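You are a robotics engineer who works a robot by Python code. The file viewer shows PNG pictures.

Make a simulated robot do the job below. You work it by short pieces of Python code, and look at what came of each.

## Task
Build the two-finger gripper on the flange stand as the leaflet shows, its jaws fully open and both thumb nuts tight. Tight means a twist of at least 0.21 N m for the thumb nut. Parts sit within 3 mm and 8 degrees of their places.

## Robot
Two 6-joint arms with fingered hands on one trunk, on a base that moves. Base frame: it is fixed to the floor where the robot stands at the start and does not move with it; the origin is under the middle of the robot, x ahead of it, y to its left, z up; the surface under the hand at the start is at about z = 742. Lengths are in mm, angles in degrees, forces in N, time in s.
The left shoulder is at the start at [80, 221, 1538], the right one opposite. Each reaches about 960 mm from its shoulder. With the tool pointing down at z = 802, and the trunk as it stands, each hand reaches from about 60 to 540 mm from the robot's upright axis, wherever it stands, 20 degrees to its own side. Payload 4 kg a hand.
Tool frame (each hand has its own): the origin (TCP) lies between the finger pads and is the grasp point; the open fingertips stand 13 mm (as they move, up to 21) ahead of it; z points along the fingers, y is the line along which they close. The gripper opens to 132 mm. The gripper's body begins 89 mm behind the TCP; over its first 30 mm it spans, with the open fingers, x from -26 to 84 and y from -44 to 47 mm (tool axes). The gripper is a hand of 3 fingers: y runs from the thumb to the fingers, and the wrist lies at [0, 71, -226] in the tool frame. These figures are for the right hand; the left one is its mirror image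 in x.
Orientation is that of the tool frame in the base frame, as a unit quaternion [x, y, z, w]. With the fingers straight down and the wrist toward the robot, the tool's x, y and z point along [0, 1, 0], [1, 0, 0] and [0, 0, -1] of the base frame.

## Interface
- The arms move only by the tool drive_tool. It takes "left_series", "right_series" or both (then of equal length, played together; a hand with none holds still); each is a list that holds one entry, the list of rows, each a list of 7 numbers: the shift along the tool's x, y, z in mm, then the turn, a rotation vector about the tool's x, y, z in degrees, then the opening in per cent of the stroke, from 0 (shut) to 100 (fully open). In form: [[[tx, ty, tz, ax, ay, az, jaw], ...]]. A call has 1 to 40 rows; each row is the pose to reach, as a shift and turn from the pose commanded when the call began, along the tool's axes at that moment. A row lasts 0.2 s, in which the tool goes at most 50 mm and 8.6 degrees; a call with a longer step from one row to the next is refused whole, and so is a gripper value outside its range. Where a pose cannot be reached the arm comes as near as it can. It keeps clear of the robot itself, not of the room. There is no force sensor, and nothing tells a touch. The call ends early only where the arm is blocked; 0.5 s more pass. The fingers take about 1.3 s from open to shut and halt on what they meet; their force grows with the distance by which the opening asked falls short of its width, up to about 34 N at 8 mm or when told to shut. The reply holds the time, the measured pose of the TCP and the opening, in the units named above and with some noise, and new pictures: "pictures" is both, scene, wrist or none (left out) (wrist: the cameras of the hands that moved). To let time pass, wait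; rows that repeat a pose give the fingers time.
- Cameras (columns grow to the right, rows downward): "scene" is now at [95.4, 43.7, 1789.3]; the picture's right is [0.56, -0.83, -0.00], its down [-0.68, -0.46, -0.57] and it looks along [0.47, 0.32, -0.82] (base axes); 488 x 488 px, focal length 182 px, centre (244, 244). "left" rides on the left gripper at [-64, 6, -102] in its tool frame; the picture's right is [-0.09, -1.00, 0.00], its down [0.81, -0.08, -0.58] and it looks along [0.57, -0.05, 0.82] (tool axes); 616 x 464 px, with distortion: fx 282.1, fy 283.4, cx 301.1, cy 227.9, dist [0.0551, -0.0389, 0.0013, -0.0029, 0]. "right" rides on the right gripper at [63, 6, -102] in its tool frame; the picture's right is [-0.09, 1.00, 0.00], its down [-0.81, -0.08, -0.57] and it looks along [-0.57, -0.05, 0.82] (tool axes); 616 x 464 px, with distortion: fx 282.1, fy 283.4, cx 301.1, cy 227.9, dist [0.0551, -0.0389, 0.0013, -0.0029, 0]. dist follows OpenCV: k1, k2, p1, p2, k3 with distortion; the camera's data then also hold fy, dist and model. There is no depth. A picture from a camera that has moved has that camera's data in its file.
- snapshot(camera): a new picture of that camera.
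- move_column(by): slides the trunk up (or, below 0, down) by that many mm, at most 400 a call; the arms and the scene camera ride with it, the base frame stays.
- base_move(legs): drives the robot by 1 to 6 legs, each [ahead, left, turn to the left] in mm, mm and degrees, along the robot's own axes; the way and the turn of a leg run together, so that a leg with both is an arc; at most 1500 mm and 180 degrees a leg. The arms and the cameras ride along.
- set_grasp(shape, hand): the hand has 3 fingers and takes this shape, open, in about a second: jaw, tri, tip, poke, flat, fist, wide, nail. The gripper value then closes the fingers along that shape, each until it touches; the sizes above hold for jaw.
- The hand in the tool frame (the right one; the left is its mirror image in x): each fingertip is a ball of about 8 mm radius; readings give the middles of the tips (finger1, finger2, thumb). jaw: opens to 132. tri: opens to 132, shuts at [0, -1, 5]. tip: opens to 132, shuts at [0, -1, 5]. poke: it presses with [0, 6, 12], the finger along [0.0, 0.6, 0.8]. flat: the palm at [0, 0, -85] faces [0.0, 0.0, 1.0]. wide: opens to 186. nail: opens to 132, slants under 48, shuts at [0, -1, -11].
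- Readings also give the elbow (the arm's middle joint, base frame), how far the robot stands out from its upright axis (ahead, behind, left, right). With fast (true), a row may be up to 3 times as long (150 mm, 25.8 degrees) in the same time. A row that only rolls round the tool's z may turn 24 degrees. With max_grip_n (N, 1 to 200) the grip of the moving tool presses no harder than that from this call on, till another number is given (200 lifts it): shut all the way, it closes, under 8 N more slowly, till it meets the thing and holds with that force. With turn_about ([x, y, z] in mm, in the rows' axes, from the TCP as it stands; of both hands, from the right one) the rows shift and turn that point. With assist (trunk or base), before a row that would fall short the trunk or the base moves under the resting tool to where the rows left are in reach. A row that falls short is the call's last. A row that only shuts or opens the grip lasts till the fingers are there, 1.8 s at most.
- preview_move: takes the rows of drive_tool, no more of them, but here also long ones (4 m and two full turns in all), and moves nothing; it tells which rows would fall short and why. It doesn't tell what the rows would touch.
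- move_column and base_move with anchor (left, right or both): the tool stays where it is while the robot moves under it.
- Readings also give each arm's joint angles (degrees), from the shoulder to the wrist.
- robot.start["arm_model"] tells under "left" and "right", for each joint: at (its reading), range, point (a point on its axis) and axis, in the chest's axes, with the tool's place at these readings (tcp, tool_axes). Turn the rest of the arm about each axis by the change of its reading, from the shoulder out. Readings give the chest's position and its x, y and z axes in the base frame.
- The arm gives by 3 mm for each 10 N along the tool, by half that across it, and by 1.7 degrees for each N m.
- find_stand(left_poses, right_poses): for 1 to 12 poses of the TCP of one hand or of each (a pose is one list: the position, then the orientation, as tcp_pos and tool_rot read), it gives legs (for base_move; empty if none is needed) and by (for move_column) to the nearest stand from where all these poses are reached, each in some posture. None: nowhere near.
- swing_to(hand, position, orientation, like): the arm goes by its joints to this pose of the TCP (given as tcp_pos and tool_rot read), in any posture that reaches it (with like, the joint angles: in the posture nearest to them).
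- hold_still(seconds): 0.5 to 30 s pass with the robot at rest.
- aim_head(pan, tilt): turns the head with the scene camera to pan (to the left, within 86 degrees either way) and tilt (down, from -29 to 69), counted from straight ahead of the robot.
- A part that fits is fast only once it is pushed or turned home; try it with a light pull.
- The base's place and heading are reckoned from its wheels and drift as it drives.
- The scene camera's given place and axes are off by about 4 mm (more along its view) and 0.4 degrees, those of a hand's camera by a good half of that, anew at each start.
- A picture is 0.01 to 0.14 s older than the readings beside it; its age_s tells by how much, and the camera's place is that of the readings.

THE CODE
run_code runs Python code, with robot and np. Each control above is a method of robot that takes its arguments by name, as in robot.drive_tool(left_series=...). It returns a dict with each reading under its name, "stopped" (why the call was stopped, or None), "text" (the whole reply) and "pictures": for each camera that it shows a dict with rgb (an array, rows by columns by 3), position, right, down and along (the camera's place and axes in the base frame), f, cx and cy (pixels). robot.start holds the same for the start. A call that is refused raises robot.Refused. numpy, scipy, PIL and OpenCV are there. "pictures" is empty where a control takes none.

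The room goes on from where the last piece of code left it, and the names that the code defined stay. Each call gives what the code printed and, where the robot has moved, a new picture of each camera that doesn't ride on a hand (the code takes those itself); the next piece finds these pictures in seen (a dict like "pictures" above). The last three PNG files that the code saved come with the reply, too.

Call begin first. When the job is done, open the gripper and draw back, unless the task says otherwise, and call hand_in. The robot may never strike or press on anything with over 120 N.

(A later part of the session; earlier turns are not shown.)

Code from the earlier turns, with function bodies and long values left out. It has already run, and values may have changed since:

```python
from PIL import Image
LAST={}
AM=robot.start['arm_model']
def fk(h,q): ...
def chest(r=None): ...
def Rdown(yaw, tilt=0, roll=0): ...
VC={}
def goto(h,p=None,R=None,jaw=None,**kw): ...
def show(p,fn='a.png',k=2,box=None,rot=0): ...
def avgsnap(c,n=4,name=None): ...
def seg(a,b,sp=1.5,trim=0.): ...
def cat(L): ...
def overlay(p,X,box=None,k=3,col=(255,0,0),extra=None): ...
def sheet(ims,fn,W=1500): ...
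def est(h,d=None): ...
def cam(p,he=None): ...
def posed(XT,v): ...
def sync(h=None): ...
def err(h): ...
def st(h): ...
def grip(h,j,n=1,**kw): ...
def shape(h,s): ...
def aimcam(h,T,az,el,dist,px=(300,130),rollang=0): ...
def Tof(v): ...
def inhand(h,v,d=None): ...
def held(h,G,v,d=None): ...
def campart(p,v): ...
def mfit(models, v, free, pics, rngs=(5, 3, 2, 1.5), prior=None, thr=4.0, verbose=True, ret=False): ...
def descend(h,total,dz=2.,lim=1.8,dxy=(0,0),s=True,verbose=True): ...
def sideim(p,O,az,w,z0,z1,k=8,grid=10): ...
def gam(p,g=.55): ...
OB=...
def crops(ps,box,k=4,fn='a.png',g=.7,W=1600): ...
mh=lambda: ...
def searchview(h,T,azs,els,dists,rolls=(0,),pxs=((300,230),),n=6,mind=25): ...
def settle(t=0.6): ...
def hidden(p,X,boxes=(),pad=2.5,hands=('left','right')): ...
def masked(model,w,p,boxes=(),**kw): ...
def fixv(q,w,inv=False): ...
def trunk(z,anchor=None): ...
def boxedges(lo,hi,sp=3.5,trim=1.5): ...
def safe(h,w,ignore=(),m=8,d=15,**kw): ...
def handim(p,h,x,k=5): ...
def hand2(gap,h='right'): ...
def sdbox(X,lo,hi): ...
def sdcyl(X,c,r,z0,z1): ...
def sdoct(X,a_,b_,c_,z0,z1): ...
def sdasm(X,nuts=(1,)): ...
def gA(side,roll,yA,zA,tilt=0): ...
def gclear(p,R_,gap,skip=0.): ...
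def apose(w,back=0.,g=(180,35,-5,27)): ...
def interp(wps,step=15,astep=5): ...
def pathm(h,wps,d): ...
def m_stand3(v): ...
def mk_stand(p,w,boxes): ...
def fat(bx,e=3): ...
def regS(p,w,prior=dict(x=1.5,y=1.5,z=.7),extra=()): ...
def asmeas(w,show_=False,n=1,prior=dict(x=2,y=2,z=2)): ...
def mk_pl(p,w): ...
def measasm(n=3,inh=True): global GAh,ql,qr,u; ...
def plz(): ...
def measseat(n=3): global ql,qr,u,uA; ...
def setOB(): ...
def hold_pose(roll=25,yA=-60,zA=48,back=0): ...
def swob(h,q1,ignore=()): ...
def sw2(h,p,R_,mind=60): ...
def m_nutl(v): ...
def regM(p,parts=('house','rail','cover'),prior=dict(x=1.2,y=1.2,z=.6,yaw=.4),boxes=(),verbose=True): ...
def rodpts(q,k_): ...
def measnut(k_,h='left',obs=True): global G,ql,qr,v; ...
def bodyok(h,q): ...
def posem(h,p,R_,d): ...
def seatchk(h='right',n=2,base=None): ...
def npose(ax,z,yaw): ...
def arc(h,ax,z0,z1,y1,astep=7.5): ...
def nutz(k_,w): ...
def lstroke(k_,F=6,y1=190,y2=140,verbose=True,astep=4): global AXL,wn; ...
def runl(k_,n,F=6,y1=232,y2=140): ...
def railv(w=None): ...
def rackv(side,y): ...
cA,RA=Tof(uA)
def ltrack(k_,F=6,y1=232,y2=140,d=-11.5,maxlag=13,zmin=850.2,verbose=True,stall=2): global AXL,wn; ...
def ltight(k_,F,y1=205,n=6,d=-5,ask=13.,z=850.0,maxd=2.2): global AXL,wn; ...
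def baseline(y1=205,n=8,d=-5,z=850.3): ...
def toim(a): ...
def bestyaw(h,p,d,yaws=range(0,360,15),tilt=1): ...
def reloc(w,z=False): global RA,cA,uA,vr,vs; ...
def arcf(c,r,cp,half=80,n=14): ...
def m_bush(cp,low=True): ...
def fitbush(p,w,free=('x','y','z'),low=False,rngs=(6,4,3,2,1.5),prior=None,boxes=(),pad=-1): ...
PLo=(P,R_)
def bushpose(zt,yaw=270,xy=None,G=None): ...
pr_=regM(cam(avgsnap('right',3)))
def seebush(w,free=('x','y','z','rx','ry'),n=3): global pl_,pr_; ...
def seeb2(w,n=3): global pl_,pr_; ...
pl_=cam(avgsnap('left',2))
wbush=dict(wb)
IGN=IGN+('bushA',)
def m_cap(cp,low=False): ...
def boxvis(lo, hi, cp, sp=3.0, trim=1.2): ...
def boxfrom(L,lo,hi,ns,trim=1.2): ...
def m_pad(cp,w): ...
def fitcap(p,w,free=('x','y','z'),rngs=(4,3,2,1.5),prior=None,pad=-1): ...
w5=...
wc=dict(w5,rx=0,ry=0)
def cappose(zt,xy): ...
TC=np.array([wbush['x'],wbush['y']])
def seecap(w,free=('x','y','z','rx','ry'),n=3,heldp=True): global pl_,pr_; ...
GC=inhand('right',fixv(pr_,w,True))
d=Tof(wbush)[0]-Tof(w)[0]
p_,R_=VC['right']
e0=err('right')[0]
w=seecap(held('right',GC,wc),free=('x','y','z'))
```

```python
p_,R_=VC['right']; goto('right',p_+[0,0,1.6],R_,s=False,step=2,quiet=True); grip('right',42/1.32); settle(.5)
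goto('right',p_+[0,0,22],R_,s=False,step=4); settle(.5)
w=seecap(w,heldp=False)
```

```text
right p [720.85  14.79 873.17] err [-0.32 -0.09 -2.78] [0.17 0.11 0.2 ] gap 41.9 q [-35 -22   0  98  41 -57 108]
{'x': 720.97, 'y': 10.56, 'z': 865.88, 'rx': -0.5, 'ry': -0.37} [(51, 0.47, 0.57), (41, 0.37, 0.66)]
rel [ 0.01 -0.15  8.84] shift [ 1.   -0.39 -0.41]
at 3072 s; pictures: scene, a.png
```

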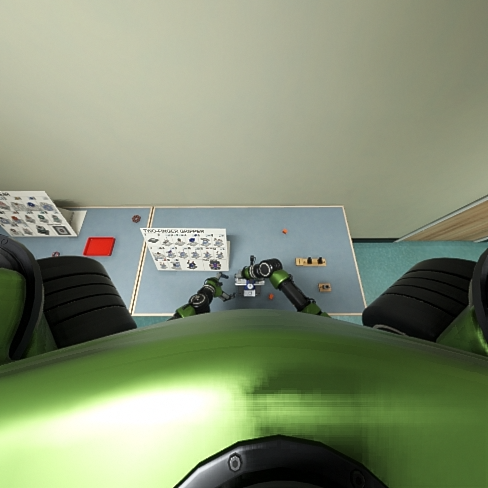

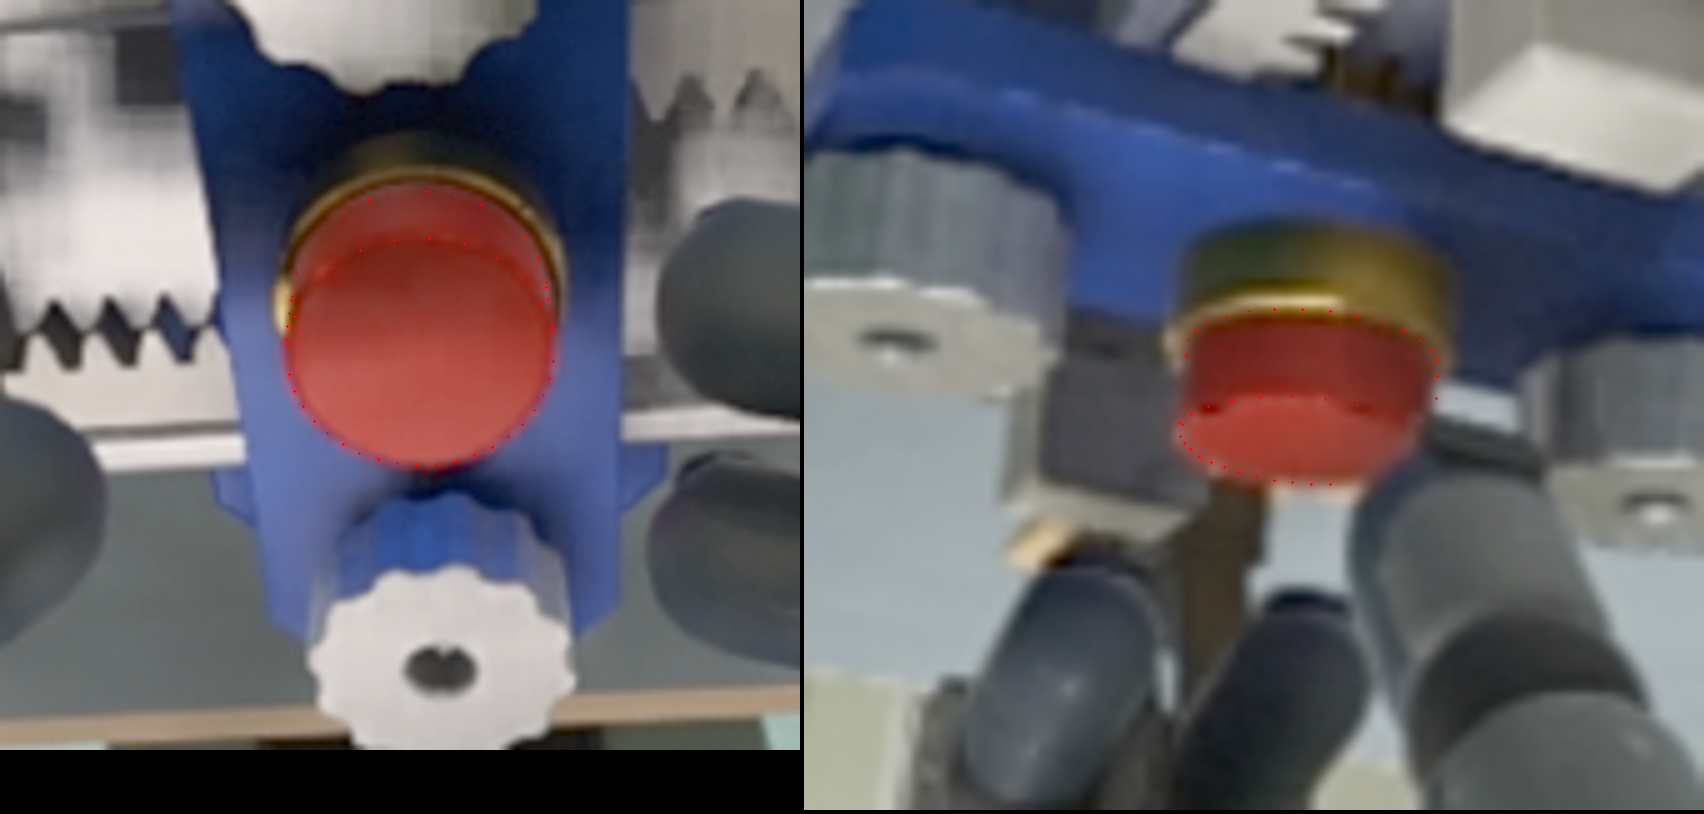

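```python
wcap=dict(w); grip('right',1/1.32,max_grip_n=20)
sh=pr_['shift']; R_=Rdown(270,2); P=np.r_[np.array([wcap['x'],wcap['y']])-sh[:2],869]-R_@[0,0.5,0]
sync('right'); goto('right',P,R_,s=False,step=4); settle(.5); e0=err('right')[0]; print(e0)
ok=descend('right',16,1.5,e0[2]+4.4,dxy=-e0[:2]*.7,s=False); print(LAST['right_fingertips'])
pl_=cam(avgsnap('left',2)); crops([pl_],(230,160,380,290),6,'b.png')
p_,R_=VC['right']; goto('right',p_+[0,0,28],R_,s=False,step=5); grip('right',45/1.32); settle(.5)
wcap=seecap(wcap,heldp=False); print(seatchk('left'))
```

```text
right p [722.11  11.54 869.17] err [2.13 0.1  0.15] [ 0.13  0.03 -0.24] gap 0.0 q [-34 -22   0  97  41 -56 107]
[ 1.15 -0.58 -0.32]
down 1.5 z 867.58 err [0.68 0.04 0.06] [ 0.08  0.13 -0.24] 0.0
down 3.0 z 866.45 err [ 0.71 -0.55  0.43] [ 0.07  0.08 -0.21] 0.0
down 4.5 z 865.2 err [ 0.54 -0.02  0.68] [ 0.09  0.09 -0.19] 0.0
down 6.0 z 865.32 err [ 0.71 -0.37  2.3 ] [ 0.14  0.13 -0.28] 0.0
down 7.5 z 864.71 err [1.36 0.24 3.2 ] [ 0.21  0.06 -0.36] 0.0
down 9.0 z 863.98 err [1.41 0.57 3.96] [ 0.19 -0.01 -0.25] 0.0
down 10.5 z 863.09 err [ 0.85 -0.01  4.57] [-0.14 -0.21 -0.27] 0.0
[[12.0, 1.9, -13.1], [-12.1, 1.7, -13.4], [-0.2, -1.5, -16.1]]
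right p [720.96  11.79 887.84] err [ 1.79 -0.06  1.32] [-0.15 -0.22 -0.25] gap 0.0 q [-35 -23   0 101  40 -58 110]
{'x': 720.62, 'y': 10.86, 'z': 866.21, 'rx': -1.19, 'ry': 1.12} [(49, 0.61, 0.49), (54, 0.23, 0.91)]
rel [-0.34  0.15  9.17] shift [-0.01 -0.75 -0.07]
[ 0.08 -0.3   0.92 -0.08 -0.34 -0.24]
at 3092 s; pictures: scene, b.png, a.png
```

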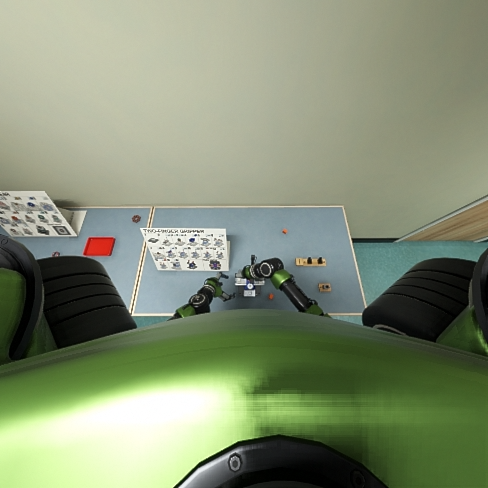

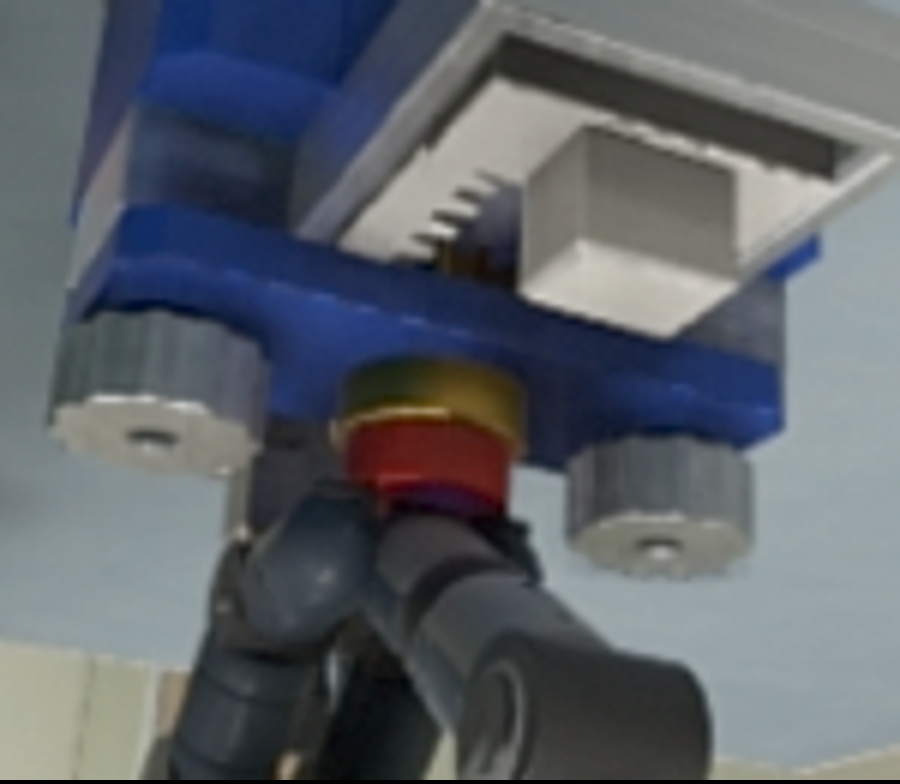

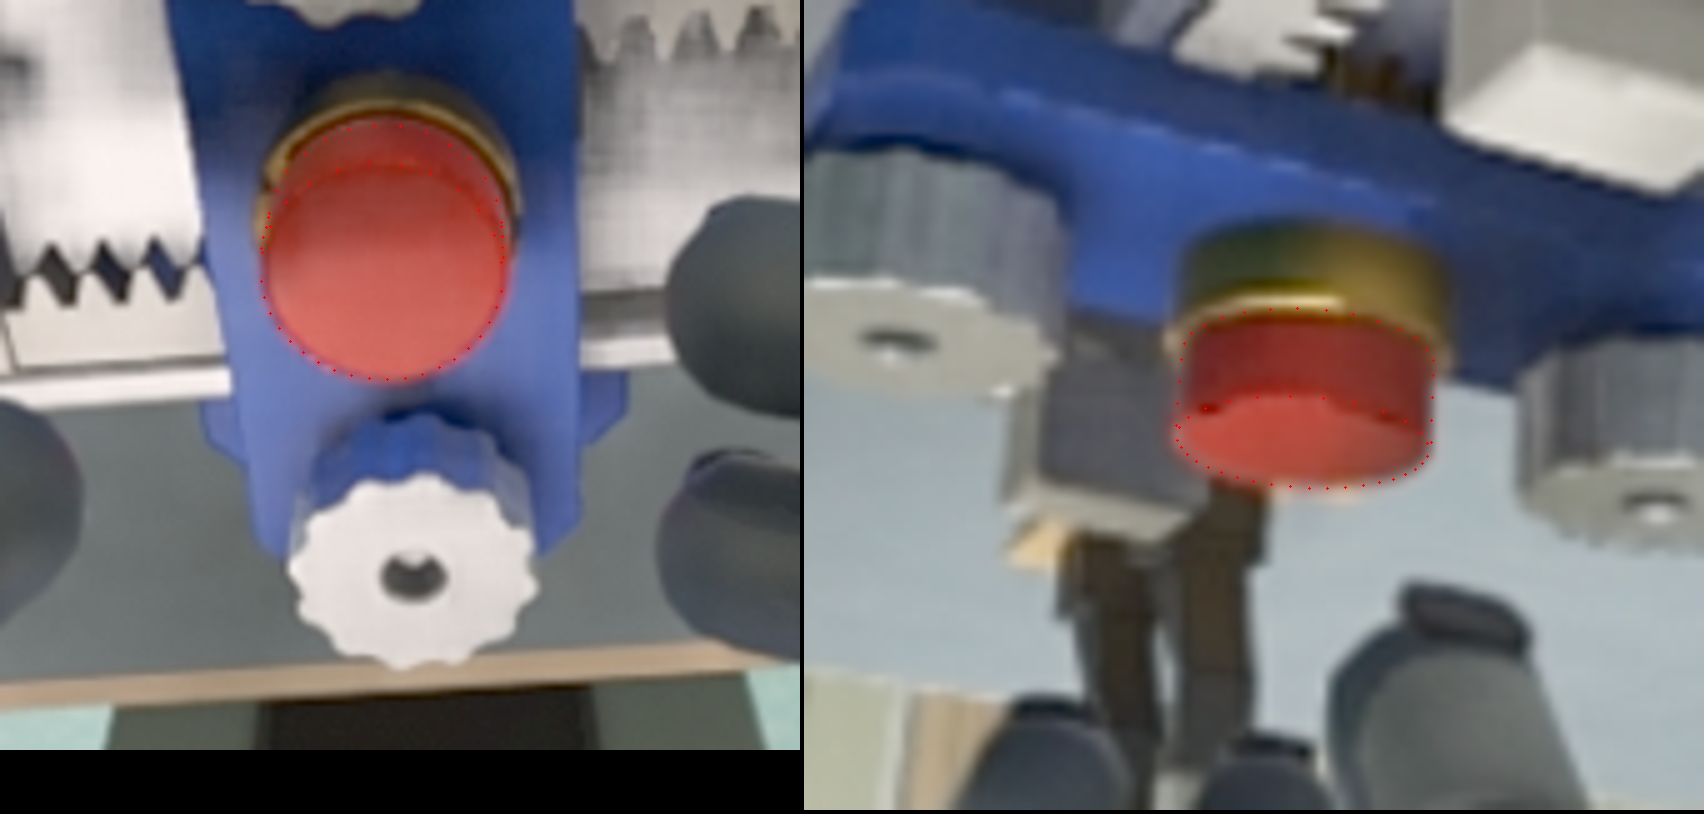

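```python
OB['capA']=(cA[0]-12,cA[0]+12,cA[1]-12,cA[1]+12,866.5); IGN=IGN+('capA',)
p_,R_=est('right'); safe('right',[(p_+[0,0,30],R_),(np.array([760,-160,920.]),Rdown(270,1))],ignore=IGN); shape('right','jaw'); grip('right',100/1.32)
TF=np.array([840,-370,795.])
out=searchview('right',TF,azs=(150,180,210,0,30,-30),els=(15,25,35,50),dists=(170,210),rolls=(0,-25,25),pxs=((300,150),(300,230)),n=0,mind=15)
out.sort(key=lambda x:(x[1][1],-x[0]))
for x in out[:25]: print(x[0],x[1],x[2].round(),x[4].round())
```

```text
margin 22.4 leaflet 143 obst 36 j6 60 q [ 11. -23.   0. 107.  40. -93.  79.]
armdist 60
right p [ 759.4  -161.8   919.18] err [-0.6  -1.8  -0.82] [0.21 0.24 0.2 ] gap 43.6 q [ 12 -23   0 107  40 -93  77]
47 (150, 15, 170, 0, (300, 230)) [ 797. -343.  801.] [  9. -19.   0.  73. -67. -55. -15.]
44 (150, 15, 170, 0, (300, 150)) [ 801. -349.  833.] [  3. -22.   0.  71. -80. -59.  10.]
41 (150, 15, 170, 25, (300, 150)) [ 795. -357.  830.] [ 24. -25.   0.  77. -69. -33.   7.]
39 (150, 15, 210, 0, (300, 150)) [ 767. -329.  843.] [ -7. -27.   0.  76. -75. -67.  12.]
36 (150, 15, 170, -25, (300, 150)) [ 806. -339.  831.] [-12. -15.   0.  58. -87. -79.   4.]
35 (150, 15, 210, 25, (300, 150)) [ 761. -338.  841.] [ 22. -31.   0.  81. -70. -35.   9.]
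33 (210, 15, 170, 0, (300, 150)) [ 802. -393.  833.] [ 74.  -6.   0.  59.  84. -51. 129.]
32 (150, 15, 210, -25, (300, 230)) [ 762. -327.  811.] [-16. -18.   0.  66. -72. -83. -13.]
32 (180, 15, 210, 0, (300, 150)) [ 757. -371.  843.] [ 75. -25.   0.  75. 107. -29. 122.]
30 (180, 15, 170, 0, (300, 150)) [ 795. -371.  833.] [ 59. -21.   0.  71. 134. -19. 104.]
29 (180, 15, 210, -25, (300, 150)) [ 756. -360.  841.] [ 74. -24.   0.  66. 135. -47.  76.]
28 (210, 15, 170, -25, (300, 150)) [ 796. -384.  831.] [ 79.  -5.   0.  50. 101. -66.  92.]
27 (150, 15, 210, -25, (300, 150)) [ 772. -320.  841.] [-24. -20.   0.  64. -78. -88.   4.]
25 (210, 15, 210, 0, (300, 150)) [ 768. -413.  843.] [ 82.  -6.   0.  61.  78. -58. 130.]
7 (210, 15, 210, 25, (300, 150)) [ 773. -422.  841.] [ 78.  -1.   0.  59.  58. -56. 165.]
6 (210, 15, 170, 25, (300, 150)) [ 806. -403.  830.] [ 71.  -1.   0.  57.  61. -49. 166.]
47 (150, 25, 170, 0, (300, 230)) [ 798. -344.  810.] [ 12. -19.   0.  79. -55. -59. -35.]
44 (150, 25, 170, 0, (300, 150)) [ 807. -352.  840.] [  8. -22.   0.  80. -69. -57. -12.]
43 (150, 25, 170, -25, (300, 150)) [ 812. -343.  838.] [ -6. -18.   0.  70. -82. -72. -14.]
42 (150, 25, 170, -25, (300, 230)) [ 797. -347.  810.] [ -2. -14.   0.  69. -72. -73. -31.]
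42 (150, 25, 170, 25, (300, 150)) [ 801. -361.  838.] [ 26. -24.   0.  84. -47. -41. -21.]
41 (150, 25, 210, 0, (300, 230)) [ 767. -326.  826.] [  8. -25.   0.  86. -54. -63. -33.]
38 (150, 25, 210, 0, (300, 150)) [ 776. -334.  857.] [  2. -28.   0.  87. -66. -63. -11.]
36 (150, 25, 210, -25, (300, 150)) [ 780. -324.  855.] [-14. -24.   0.  77. -77. -79. -14.]
36 (150, 25, 210, -25, (300, 230)) [ 765. -329.  826.] [ -8. -20.   0.  77. -68. -79. -31.]
at 3097 s; pictures: scene
```

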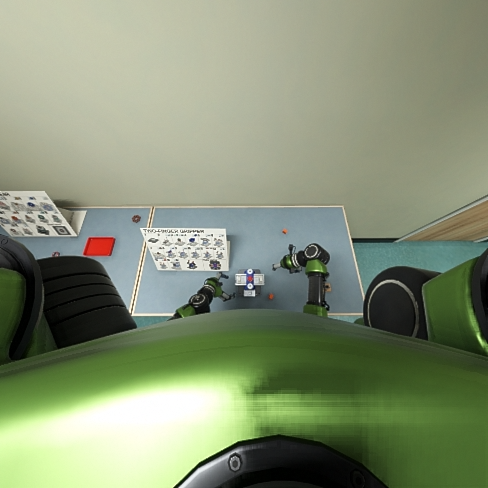

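```python
safe('right',[(np.array([830,-360,880.]),Rdown(270,1))]); settle(.5); PF1=cam(avgsnap('right',4))
P,R_=aimcam('right',TF,0,22,165,(300,230),0); print(P,posem('right',P,R_,np.zeros(3)))
P2,R2=np.array([915,-370,805.]),Rdown(270,1,-12); print(R2[:,2],posem('right',P2,R2,np.zeros(3)))
show(gam(PF1,.55),'a.png',2)
```

```text
margin 8.9 leaflet 242 obst 44 j6 95 q [  40.    2.    0.   78.   32. -106.   52.]
armdist 213
right p [ 828.19 -360.35  881.67] err [-1.81 -0.35  1.67] [ 0.1  -0.19 -0.22] gap 101.0 q [  40    1    0   79   32 -107   52]
[ 885.24 -371.68  805.05] (-99, None)
[-0.21  0.02 -0.98] (-99, None)
at 3100 s; pictures: scene, a.png
```

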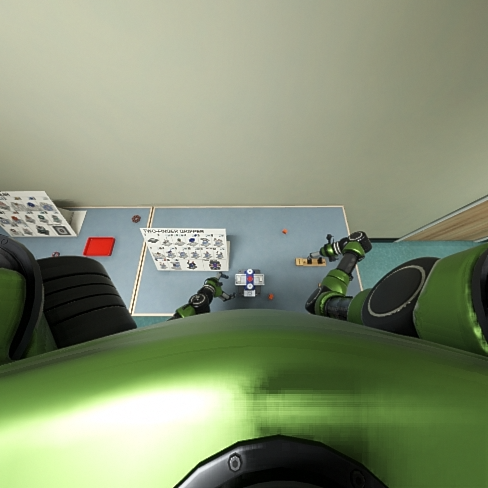

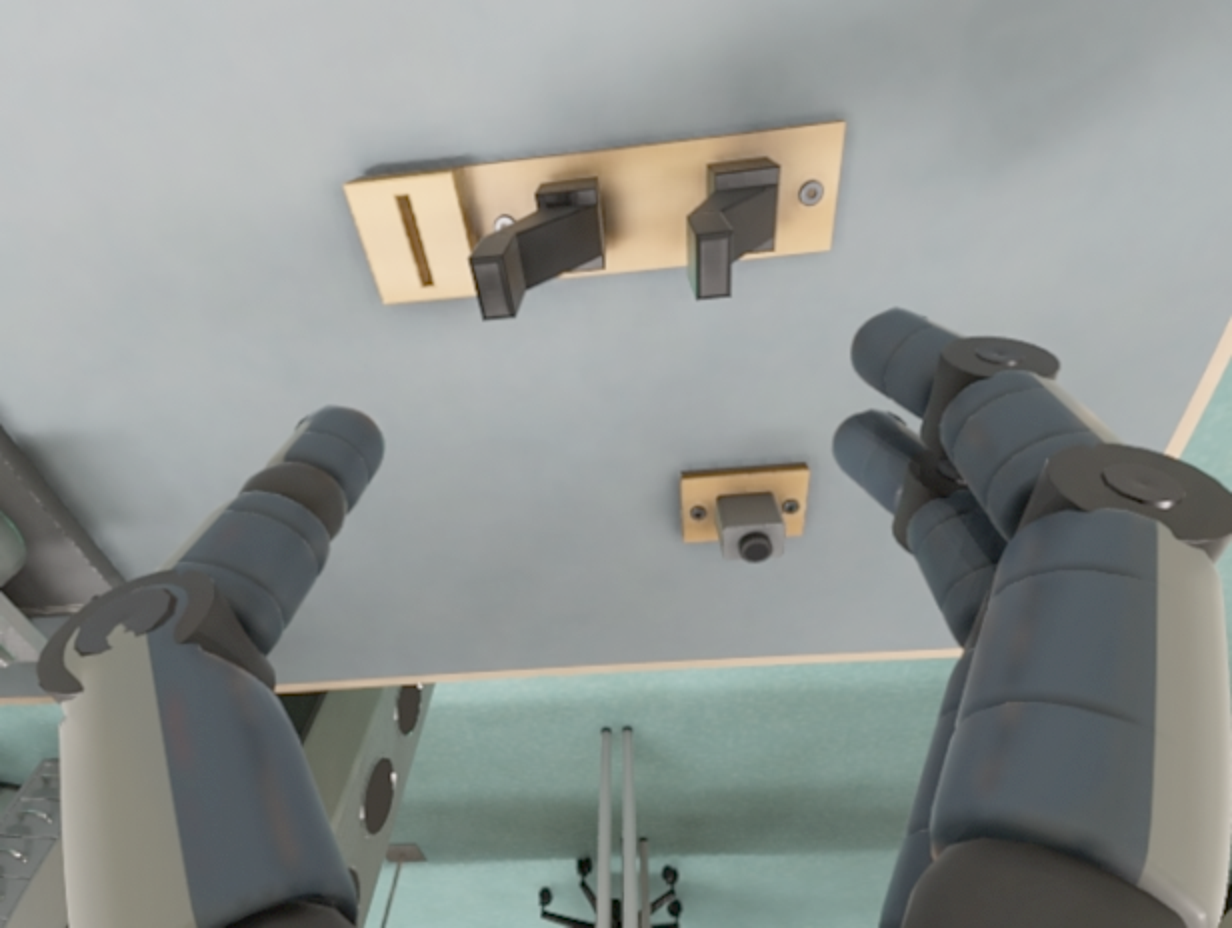

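```python
cp0=chest()[0]
for bu,bv in [(460,28),(420,28),(420,100),(460,100),(500,28),(420,-40),(380,28)]:
    d=np.array([bu,bv,cp0[2]])-cp0; s=''
    for t in (0,-8,8,15):
        r=[posem('right',np.array(P,float),Rdown(y,t),d) for P,y in (((840,-350,762),180),((840,-412,762),180),((720,-46,856),180),((720,67,856),0),((720,67,900),0))]
        s+=' t%d:'%t+str([round(x[0]) for x in r])
    print((bu,bv),s)
print(posem('right',np.array([720,67,856.]),Rdown(0,0),np.zeros(3)),posem('right',np.array([840,-350,762.]),Rdown(180,0),np.zeros(3)))
print(AM['right']['range'])
```

```text
(460, 28)  t0:[21, 26, 40, 11, 4] t-8:[25, 28, 43, 16, 9] t8:[20, 27, 39, 6, -1] t15:[23, 31, 38, 3, -5]
(420, 28)  t0:[18, 23, 39, 10, 2] t-8:[22, 24, 42, 15, 8] t8:[17, 23, 38, 5, -2] t15:[19, 26, 41, 3, -5]
(420, 100)  t0:[23, 24, 28, 5, -2] t-8:[24, 22, 23, 11, 4] t8:[24, 27, 23, 0, -7] t15:[27, 28, 24, -3, -11]
(460, 100)  t0:[27, 30, 30, 6, -1] t-8:[28, 29, 31, 13, 6] t8:[28, 32, 30, 1, -6] t15:[32, 36, 30, -3, -10]
(500, 28)  t0:[24, 30, 37, 13, 6] t-8:[27, 31, 39, 18, 12] t8:[25, 32, 33, 7, 1] t15:[29, 36, 23, 4, -3]
(420, -40)  t0:[13, 18, 47, 15, 7] t-8:[20, 22, 49, 19, 12] t8:[7, 16, 46, 12, 4] t15:[8, 18, 41, 12, 2]
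(380, 28)  t0:[15, 18, 36, 9, 2] t-8:[19, 19, 35, 14, 7] t8:[13, 19, 34, 6, -2] t15:[15, 22, 34, 5, -5]
(np.float64(10.66122165539062), array([ -45.83,    0.47,    0.  ,   75.37,   28.53, -104.34,   46.12])) (np.float64(21.19821846139115), array([ 34.21,  -4.75,   0.  ,  63.17,  43.61, -31.2 , 113.39]))
[[-107.0, 107.0], [-66.0, 124.0], [0.0, 0.0], [2.0, 147.0], [-164.0, 164.0], [-115.0, 115.0], [-172.0, 172.0]]
at 3100 s; pictures: none, as the robot has not moved
```

```python
Z=np.zeros(3)
for P,y in (((720,-46,880),180),((720,-46,880),0),((840,-350,880),180),((840,-412,880),180),((840,-350,765),0),((840,-412,765),0),((780,-200,900),180),((700,-200,900),180),((880,-200,900),180)):
    for t in (0,-8,-16):
        m_,q=posem('right',np.array(P,float),Rdown(y,t),Z); print(P,y,t,round(m_),None if q is None else q.round())
```

```text
(720, -46, 880) 180 0 39 [ -53.  -27.    0.  103.  -38.  -56. -111.]
(720, -46, 880) 180 -8 41 [ -46.  -25.    0.  103.  -27.  -58. -124.]
(720, -46, 880) 180 -16 38 [ -40.  -21.    0.  101.  -17.  -62. -134.]
(720, -46, 880) 0 0 0 [ -30.  -12.    0.   92.   21. -115.   33.]
(720, -46, 880) 0 -8 8 [ -34.  -16.    0.   97.   18. -107.   35.]
(720, -46, 880) 0 -16 16 [-38. -20.   0. 100.  15. -99.  38.]
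(840, -350, 880) 180 0 39 [ 34. -14.   0.  94.  28. -49. 133.]
(840, -350, 880) 180 -8 30 [ 31. -10.   0.  92.  19. -55. 142.]
(840, -350, 880) 180 -16 24 [ 28.  -6.   0.  88.  12. -62. 148.]
(840, -412, 880) 180 0 44 [ 43.  -8.   0.  88.  33. -54. 123.]
(840, -412, 880) 180 -8 40 [ 40.  -5.   0.  86.  23. -58. 132.]
(840, -412, 880) 180 -16 33 [ 37.  -1.   0.  83.  15. -63. 139.]
(840, -350, 765) 0 0 26 [ 23.  20.   0.  31. -14. -89. -17.]
(840, -350, 765) 0 -8 28 [ 25.  11.   0.  47. -13. -87. -20.]
(840, -350, 765) 0 -16 33 [ 27.   4.   0.  56. -11. -82. -23.]
(840, -412, 765) 0 0 -99 None
(840, -412, 765) 0 -8 33 [ 33.  18.   0.  36. -17. -82. -26.]
(840, -412, 765) 0 -16 37 [ 36.  11.   0.  48. -14. -78. -30.]
(780, -200, 900) 180 0 -5 [  2. -30.   0. 108.   2. -38. 177.]
(780, -200, 900) 180 -8 -6 [  2. -26.   0. 107.   1. -50. 178.]
(780, -200, 900) 180 -16 -7 [  2. -21.   0. 105.   0. -60. 179.]
(700, -200, 900) 180 0 -18 [  4. -42.   0. 113.   4. -32. 174.]
(700, -200, 900) 180 -8 -5 [  3. -38.   0. 113.   2. -44. 177.]
(700, -200, 900) 180 -16 -6 [  2. -33.   0. 112.   1. -55. 178.]
(880, -200, 900) 180 0 -6 [  1. -16.   0.  99.   1. -43. 178.]
(880, -200, 900) 180 -8 -7 [  1. -11.   0.  96.   1. -53. 179.]
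(880, -200, 900) 180 -16 -7 [  1.  -6.   0.  92.   0. -62. 179.]
at 3100 s; pictures: none, as the robot has not moved
```

```python
def jwps(h,q1,n=None):
    sync(h); q0=np.array(LAST[h+'_joint angles']); cp,cR=chest(); n=n or max(2,int(np.abs(q1-q0).max()/12)); o=[]
    for t in np.linspace(0,1,n+1)[1:]:
        a_,b_,_=fk(h,q0+(q1-q0)*t); o.append((cp+cR@a_,cR@b_))
    return o
P,R_=aimcam('right',TF,195,15,175,(300,150),0); mg,q=posem('right',P,R_,Z); print(P,mg,q)
Pm=P+[0,0,50]; W_=jwps('right',posem('right',Pm,R_,Z)[1])+[(P,R_)]
print(min(x[0][2] for x in W_))
safe('right',W_); settle(.5); PF2=cam(avgsnap('right',5))
sheet([Image.fromarray(gam(PF2,.55)['rgb']),sideim(gam(PF2,.45),[840-9,-372],180,58,738,832,k=10,grid=5)],'a.png',1900)
```

```text
[ 792.34 -383.94  834.21] 28.7097497547131 [ 72.73 -15.     0.    67.03  94.42 -38.71 127.49]
834.2132493890438
margin 10.4 leaflet 307 obst 30 j6 39 q [ 73. -15.   0.  67.  94. -39. 127.]
armdist 215
right p [ 791.36 -383.01  833.79] err [-0.98  0.92 -0.42] [-0.18 -0.13 -0.13] gap 101.0 q [ 74 -15   0  67  95 -40 127]
at 3107 s; pictures: scene, a.png
```

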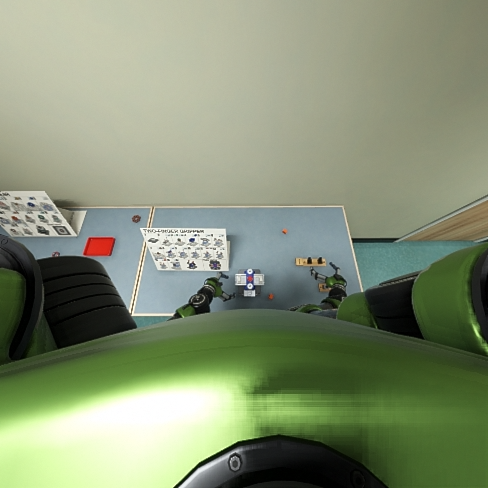

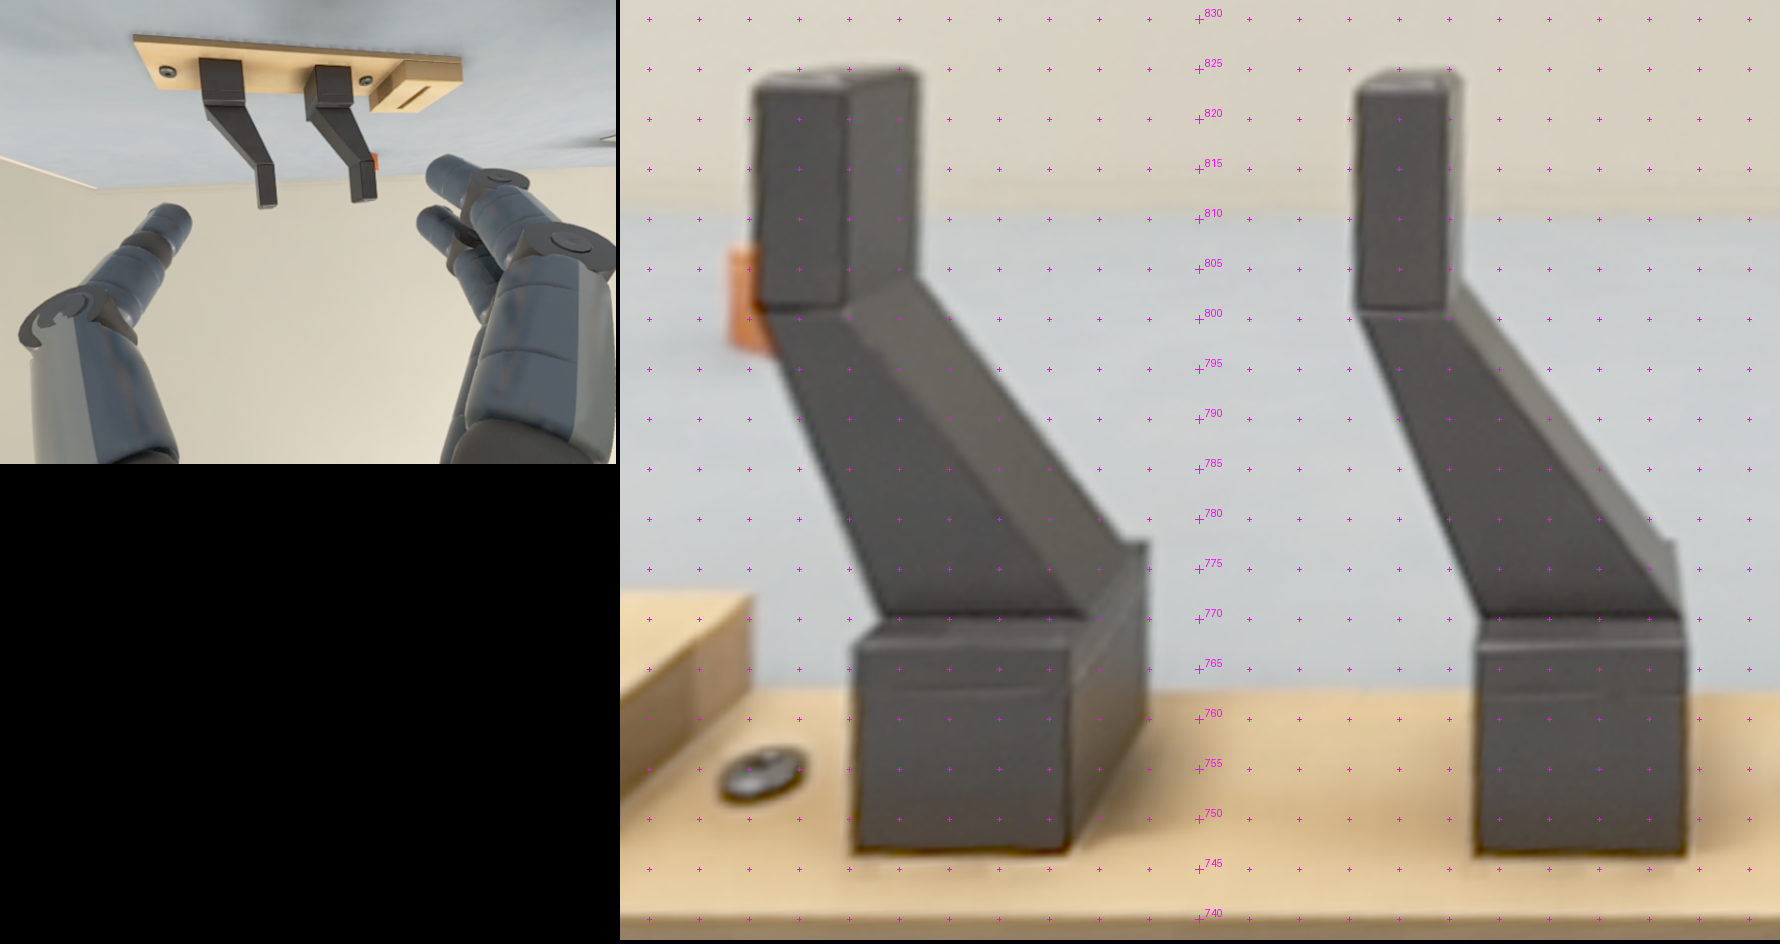

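```python
def fing_edges(v):
    bx,by,hb,ax,t0,t1,z1,z2=[v[k] for k in ('bx','by','hb','ax','t0','t1','z1','z2')]
    o=[boxedges((-bx,-by,0),(bx,by,hb),1e9,1.5)] if False else []
    def bed(lo,hi,ns,skipbottom=False):
        L=[]
        for a in range(3):
            oo=[k for k in range(3) if k!=a]
            for s in (0,1):
                for t in (0,1):
                    if skipbottom and a<2 and t==0: continue
                    L.append((a,s,t,oo))
        return boxfrom(L,lo,hi,ns)
    o=[bed((-bx,-by,0),(bx,by,hb),(7,6,6)),bed((-ax,t0,z1),(ax,t1,z2),(5,3,6),True)]
    for s in (1,-1): o+=[seg([s*ax,-by,hb],[s*ax,t0,z1],-9,2),seg([s*ax,by,hb],[s*ax,t1,z1],-9,2)]
    return cat(o)
def fing_hid(p,w,X,e=.5):
    # sample the rays against the three convex pieces
    c,R=Tof(w); o=R.T@(p['position']-c); Xl=(X-c)@R; D=o-Xl; D/=np.linalg.norm(D,axis=1)[:,None]
    S=Xl[:,None]+D[:,None]*np.arange(1,90,.7)[None,:,None]; x,y,z=S[...,0],S[...,1],S[...,2]
    bx,by,hb,ax,t0,t1,z1,z2=[w[k] for k in ('bx','by','hb','ax','t0','t1','z1','z2')]
    f=np.clip((z-hb)/(z1-hb),0,1)
    ins=((abs(x)<bx-e)&(abs(y)<by-e)&(z>e*.2)&(z<hb-e*.2))|((abs(x)<ax-e)&(y>-by+(t0+by)*f+e)&(y<by+(t1-by)*f-e)&(z>hb-1)&(z<z2-e*.2))
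    return ins.any(1)
def mk_fing(p,w,others=(),boxes=(),pad=0):
    X=posed(fing_edges(w),w)[0]; hid=fing_hid(p,w,X,.25)|hidden(p,X,boxes,pad=pad)
    for o in others: hid|=fing_hid(p,o,X,-1)
    keep=~hid
    def m(v): A,T=fing_edges(v); return A[keep],T[keep]
    return m
f1=dict(x=840,y=-349,z=748.5,yaw=0,rx=0,ry=0,bx=14,by=10.3,hb=20,ax=9,t0=13.5,t1=22.8,z1=52,z2=74.5); f2=dict(f1,y=-411)
ps=[PF1,PF2]; geo=['bx','by','hb','ax','t0','t1','z1','z2']
for it in range(3):
    f1=mfit([mk_fing(q,f1,[f2]) for q in ps],f1,['x','y','z','yaw']+(geo if it else []),ps,rngs=(6,4,3,2,1.5) if it==0 else (2.5,1.5),thr=3)
    f2=mfit([mk_fing(q,f2,[f1]) for q in ps],f2,['x','y','z','yaw']+(geo if it else []),ps,rngs=(6,4,3,2,1.5) if it==0 else (2.5,1.5),thr=3)
sheet([overlay(gam(q,.5),np.r_[posed(mk_fing(q,f1,[f2])(f1),f1)[0],posed(mk_fing(q,f2,[f1])(f2),f2)[0]],k=4.5) for q in ps],'a.png',1900)
```

```text
{'x': 843.59, 'y': -347.91, 'z': 748.97, 'yaw': 0.12} [(110, 0.55, 0.54), (85, 0.4, 0.62)]
{'x': 843.71, 'y': -409.52, 'z': 748.48, 'yaw': 0.57} [(88, 0.44, 0.59), (82, 0.54, 0.54)]
{'x': 843.72, 'y': -348.26, 'z': 749.53, 'yaw': 0.07, 'bx': 13.85, 'by': 10.7, 'hb': 19.41, 'ax': 8.74, 't0': 14.16, 't1': 23.59, 'z1': 51.21, 'z2': 74.33} [(111, 0.28, 0.74), (90, 0.37, 0.71)]
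{'x': 843.52, 'y': -409.75, 'z': 746.65, 'yaw': 1.3, 'bx': 13.67, 'by': 10.91, 'hb': 21.18, 'ax': 8.62, 't0': 13.34, 't1': 24.01, 'z1': 53.5, 'z2': 75.75} [(95, 0.36, 0.71), (94, 0.27, 0.7)]
{'x': 843.75, 'y': -348.15, 'z': 746.57, 'yaw': 0.4, 'bx': 13.48, 'by': 10.83, 'hb': 22.03, 'ax': 8.72, 't0': 14.07, 't1': 23.42, 'z1': 54.22, 'z2': 77.26} [(112, 0.3, 0.69), (105, 0.34, 0.76)]
{'x': 843.49, 'y': -409.77, 'z': 746.63, 'yaw': 1.26, 'bx': 13.65, 'by': 10.91, 'hb': 21.21, 'ax': 8.6, 't0': 13.38, 't1': 24.04, 'z1': 53.52, 'z2': 75.69} [(95, 0.39, 0.67), (93, 0.3, 0.71)]
at 3107 s; pictures: a.png
```

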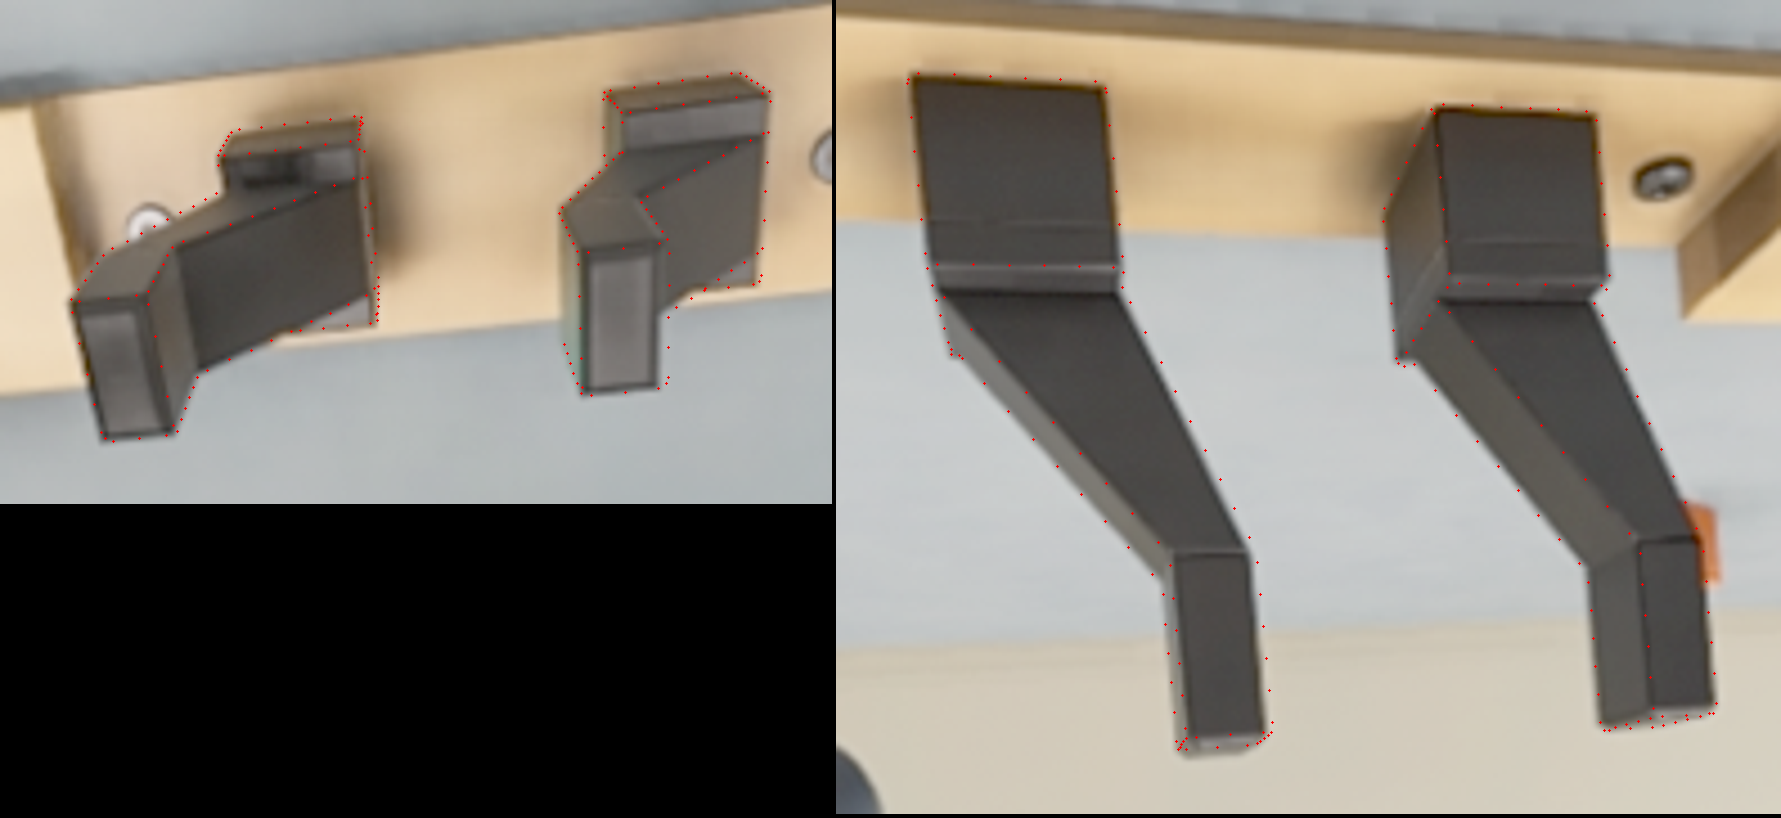

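```python
GEO=dict(bx=13.4,by=10.4,hb=21.,ax=8.8,t0=14.2,t1=23.4,z1=53.7,z2=76.)
f1.update(GEO,z=747.3); f2.update(GEO,z=747.3)
for nm,f in (('f1',f1),('f2',f2)):
    OB[nm]=(f['x']-9,f['x']+9,f['y']+13,f['y']+24,824); OB[nm+'b']=(f['x']-14,f['x']+14,f['y']-11,f['y']+18,785)
Rp=Rdown(180,1); P=np.array([f1['x'],f1['y'],870.]); p_,R_=est('right')
safe('right',[(p_+[0,0,60],R_)]); safe('right',jwps('right',posem('right',P+[0,0,20],Rp,Z)[1])+[(P,Rp)])
for s_ in ('tri','tip','jaw'):
    shape('right',s_); print(s_,grip('right',27/1.32)[1].tolist(),grip('right',10/1.32)[1].tolist())
grip('right',50/1.32); settle(.5); PF3=cam(avgsnap('right',3)); show(gam(PF3,.55),'a.png',2)
```

```text
margin 27.3 leaflet 412 obst 43 j6 38 q [ 73. -22.   0.  85.  81. -39. 145.]
armdist 210
right p [ 793.17 -382.65  893.53] err [ 1.48  0.42 -0.04] [-0.1   0.09  0.11] gap 101.0 q [ 73 -21   0  84  81 -39 144]
margin 28.0 leaflet 304 obst 47 j6 39 q [ 34. -13.   0.  92.  30. -47. 132.]
armdist 214
right p [ 843.02 -348.01  870.08] err [-0.73  0.14  0.08] [0.49 0.11 0.11] gap 101.0 q [ 35 -13   0  92  31 -47 130]
tri [[12.1, 20.7, 5.9], [-11.7, 21.5, 5.2], [0.6, -22.0, 4.2]] [[12.0, 11.3, 5.4], [-12.7, 11.0, 5.1], [-0.1, -12.8, 3.6]]
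tip [[11.9, 21.7, 4.8], [-11.4, 20.8, 4.6], [-0.2, -23.1, 4.8]] [[12.3, 13.5, 5.1], [-11.4, 13.0, 5.1], [-0.1, -14.2, 4.2]]
jaw [[12.8, 21.0, 4.2], [-12.0, 21.5, 5.2], [0.0, -22.0, 4.8]] [[12.0, 12.3, 4.2], [-12.3, 13.1, 4.7], [-0.4, -14.2, 4.3]]
at 3127 s; pictures: scene, a.png
```

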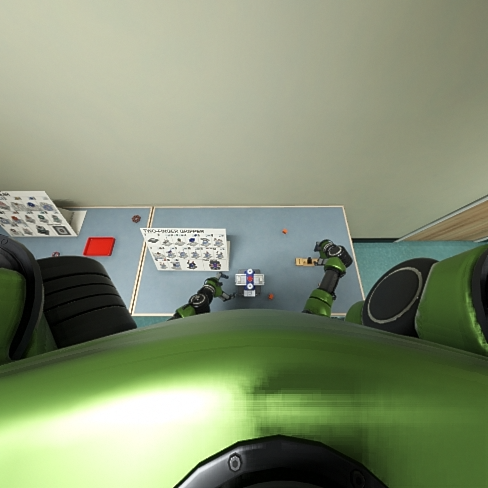

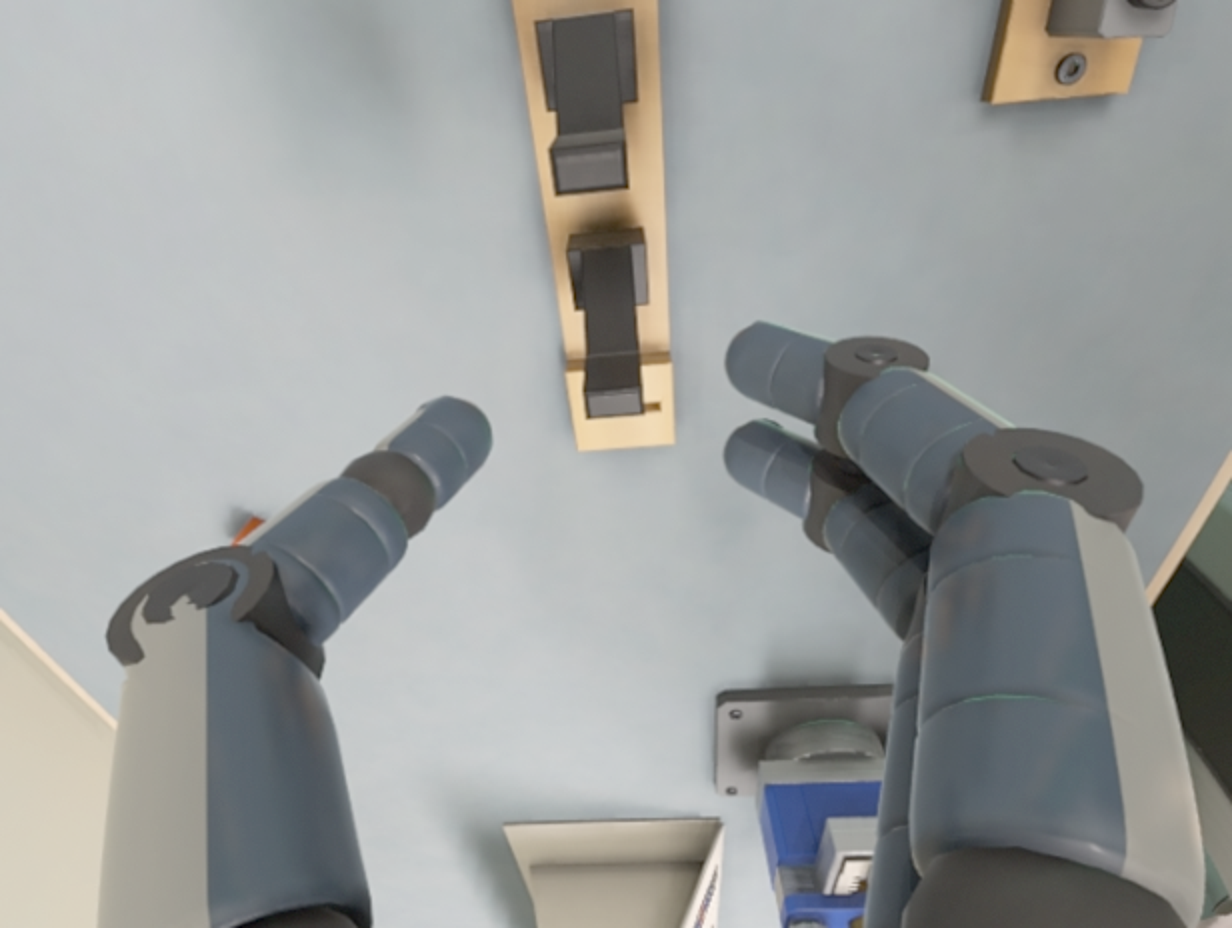

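```python
def fitf(ps,f,others=(),free=('x','y','z','yaw'),rngs=(4,3,2,1.5),prior=None,boxes=(),pad=0):
    for it in range(2):
        ms=[mk_fing(q,f,others,boxes,pad) for q in ps]; f=mfit(ms,f,list(free),ps,rngs=rngs if it==0 else (2,1.5),thr=3,prior=prior,verbose=(it==1))
    return f,ms
f1,ms=fitf([PF3],f1,[f2],prior=dict(z=.7)); print(inhand('right',f1)[0])
Rp=Rdown(180+f1['yaw'],1); sync('right')
def overf(f,z): return np.r_[f['x'],f['y'],z]-np.r_[(Rp@[0,-.3,5])[:2],0]
goto('right',overf(f1,835),Rp,s=False,step=10); settle(.5); PF4=cam(avgsnap('right',3))
f1,ms=fitf([PF3,PF4],f1,[f2]); off=inhand('right',f1)[0]; print(off)
sync('right'); goto('right',overf(f1,785),Rp,s=False,step=8); settle(.5); PF5=cam(avgsnap('right',3))
f1,ms=fitf([PF4,PF5],f1,[f2]); off=inhand('right',f1)[0]; print(off)
sheet([overlay(gam(q,.5),posed(m(f1),f1)[0],k=3.5,box=(190,60,430,400)) for q,m in zip([PF4,PF5],ms)],'a.png',1900)
```

```text
{'x': 844.19, 'y': -348.47, 'z': 747.99, 'yaw': 0.65} [(99, 0.28, 0.73)]
[  1.38   1.41 122.32]
right p [ 843.33 -347.41  834.27] err [-0.48  1.07 -0.73] [ 0.03  0.26 -0.08] gap 49.6 q [ 34 -11   0  83  34 -42 126]
{'x': 843.47, 'y': -348.01, 'z': 747.1, 'yaw': 0.75} [(99, 1.03, 0.34), (92, 0.47, 0.63)]
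[ 0.47  1.6  87.35]
right p [ 843.12 -348.31  786.54] err [ 0.04 -0.29  1.54] [-0.09  0.09  0.04] gap 49.6 q [ 35  -8   0  71  41 -35 116]
{'x': 843.29, 'y': -348.4, 'z': 747.27, 'yaw': -0.07} [(87, 0.44, 0.6), (83, 0.48, 0.66)]
[ 0.49 -0.6  38.8 ]
at 3131 s; pictures: scene, a.png
```

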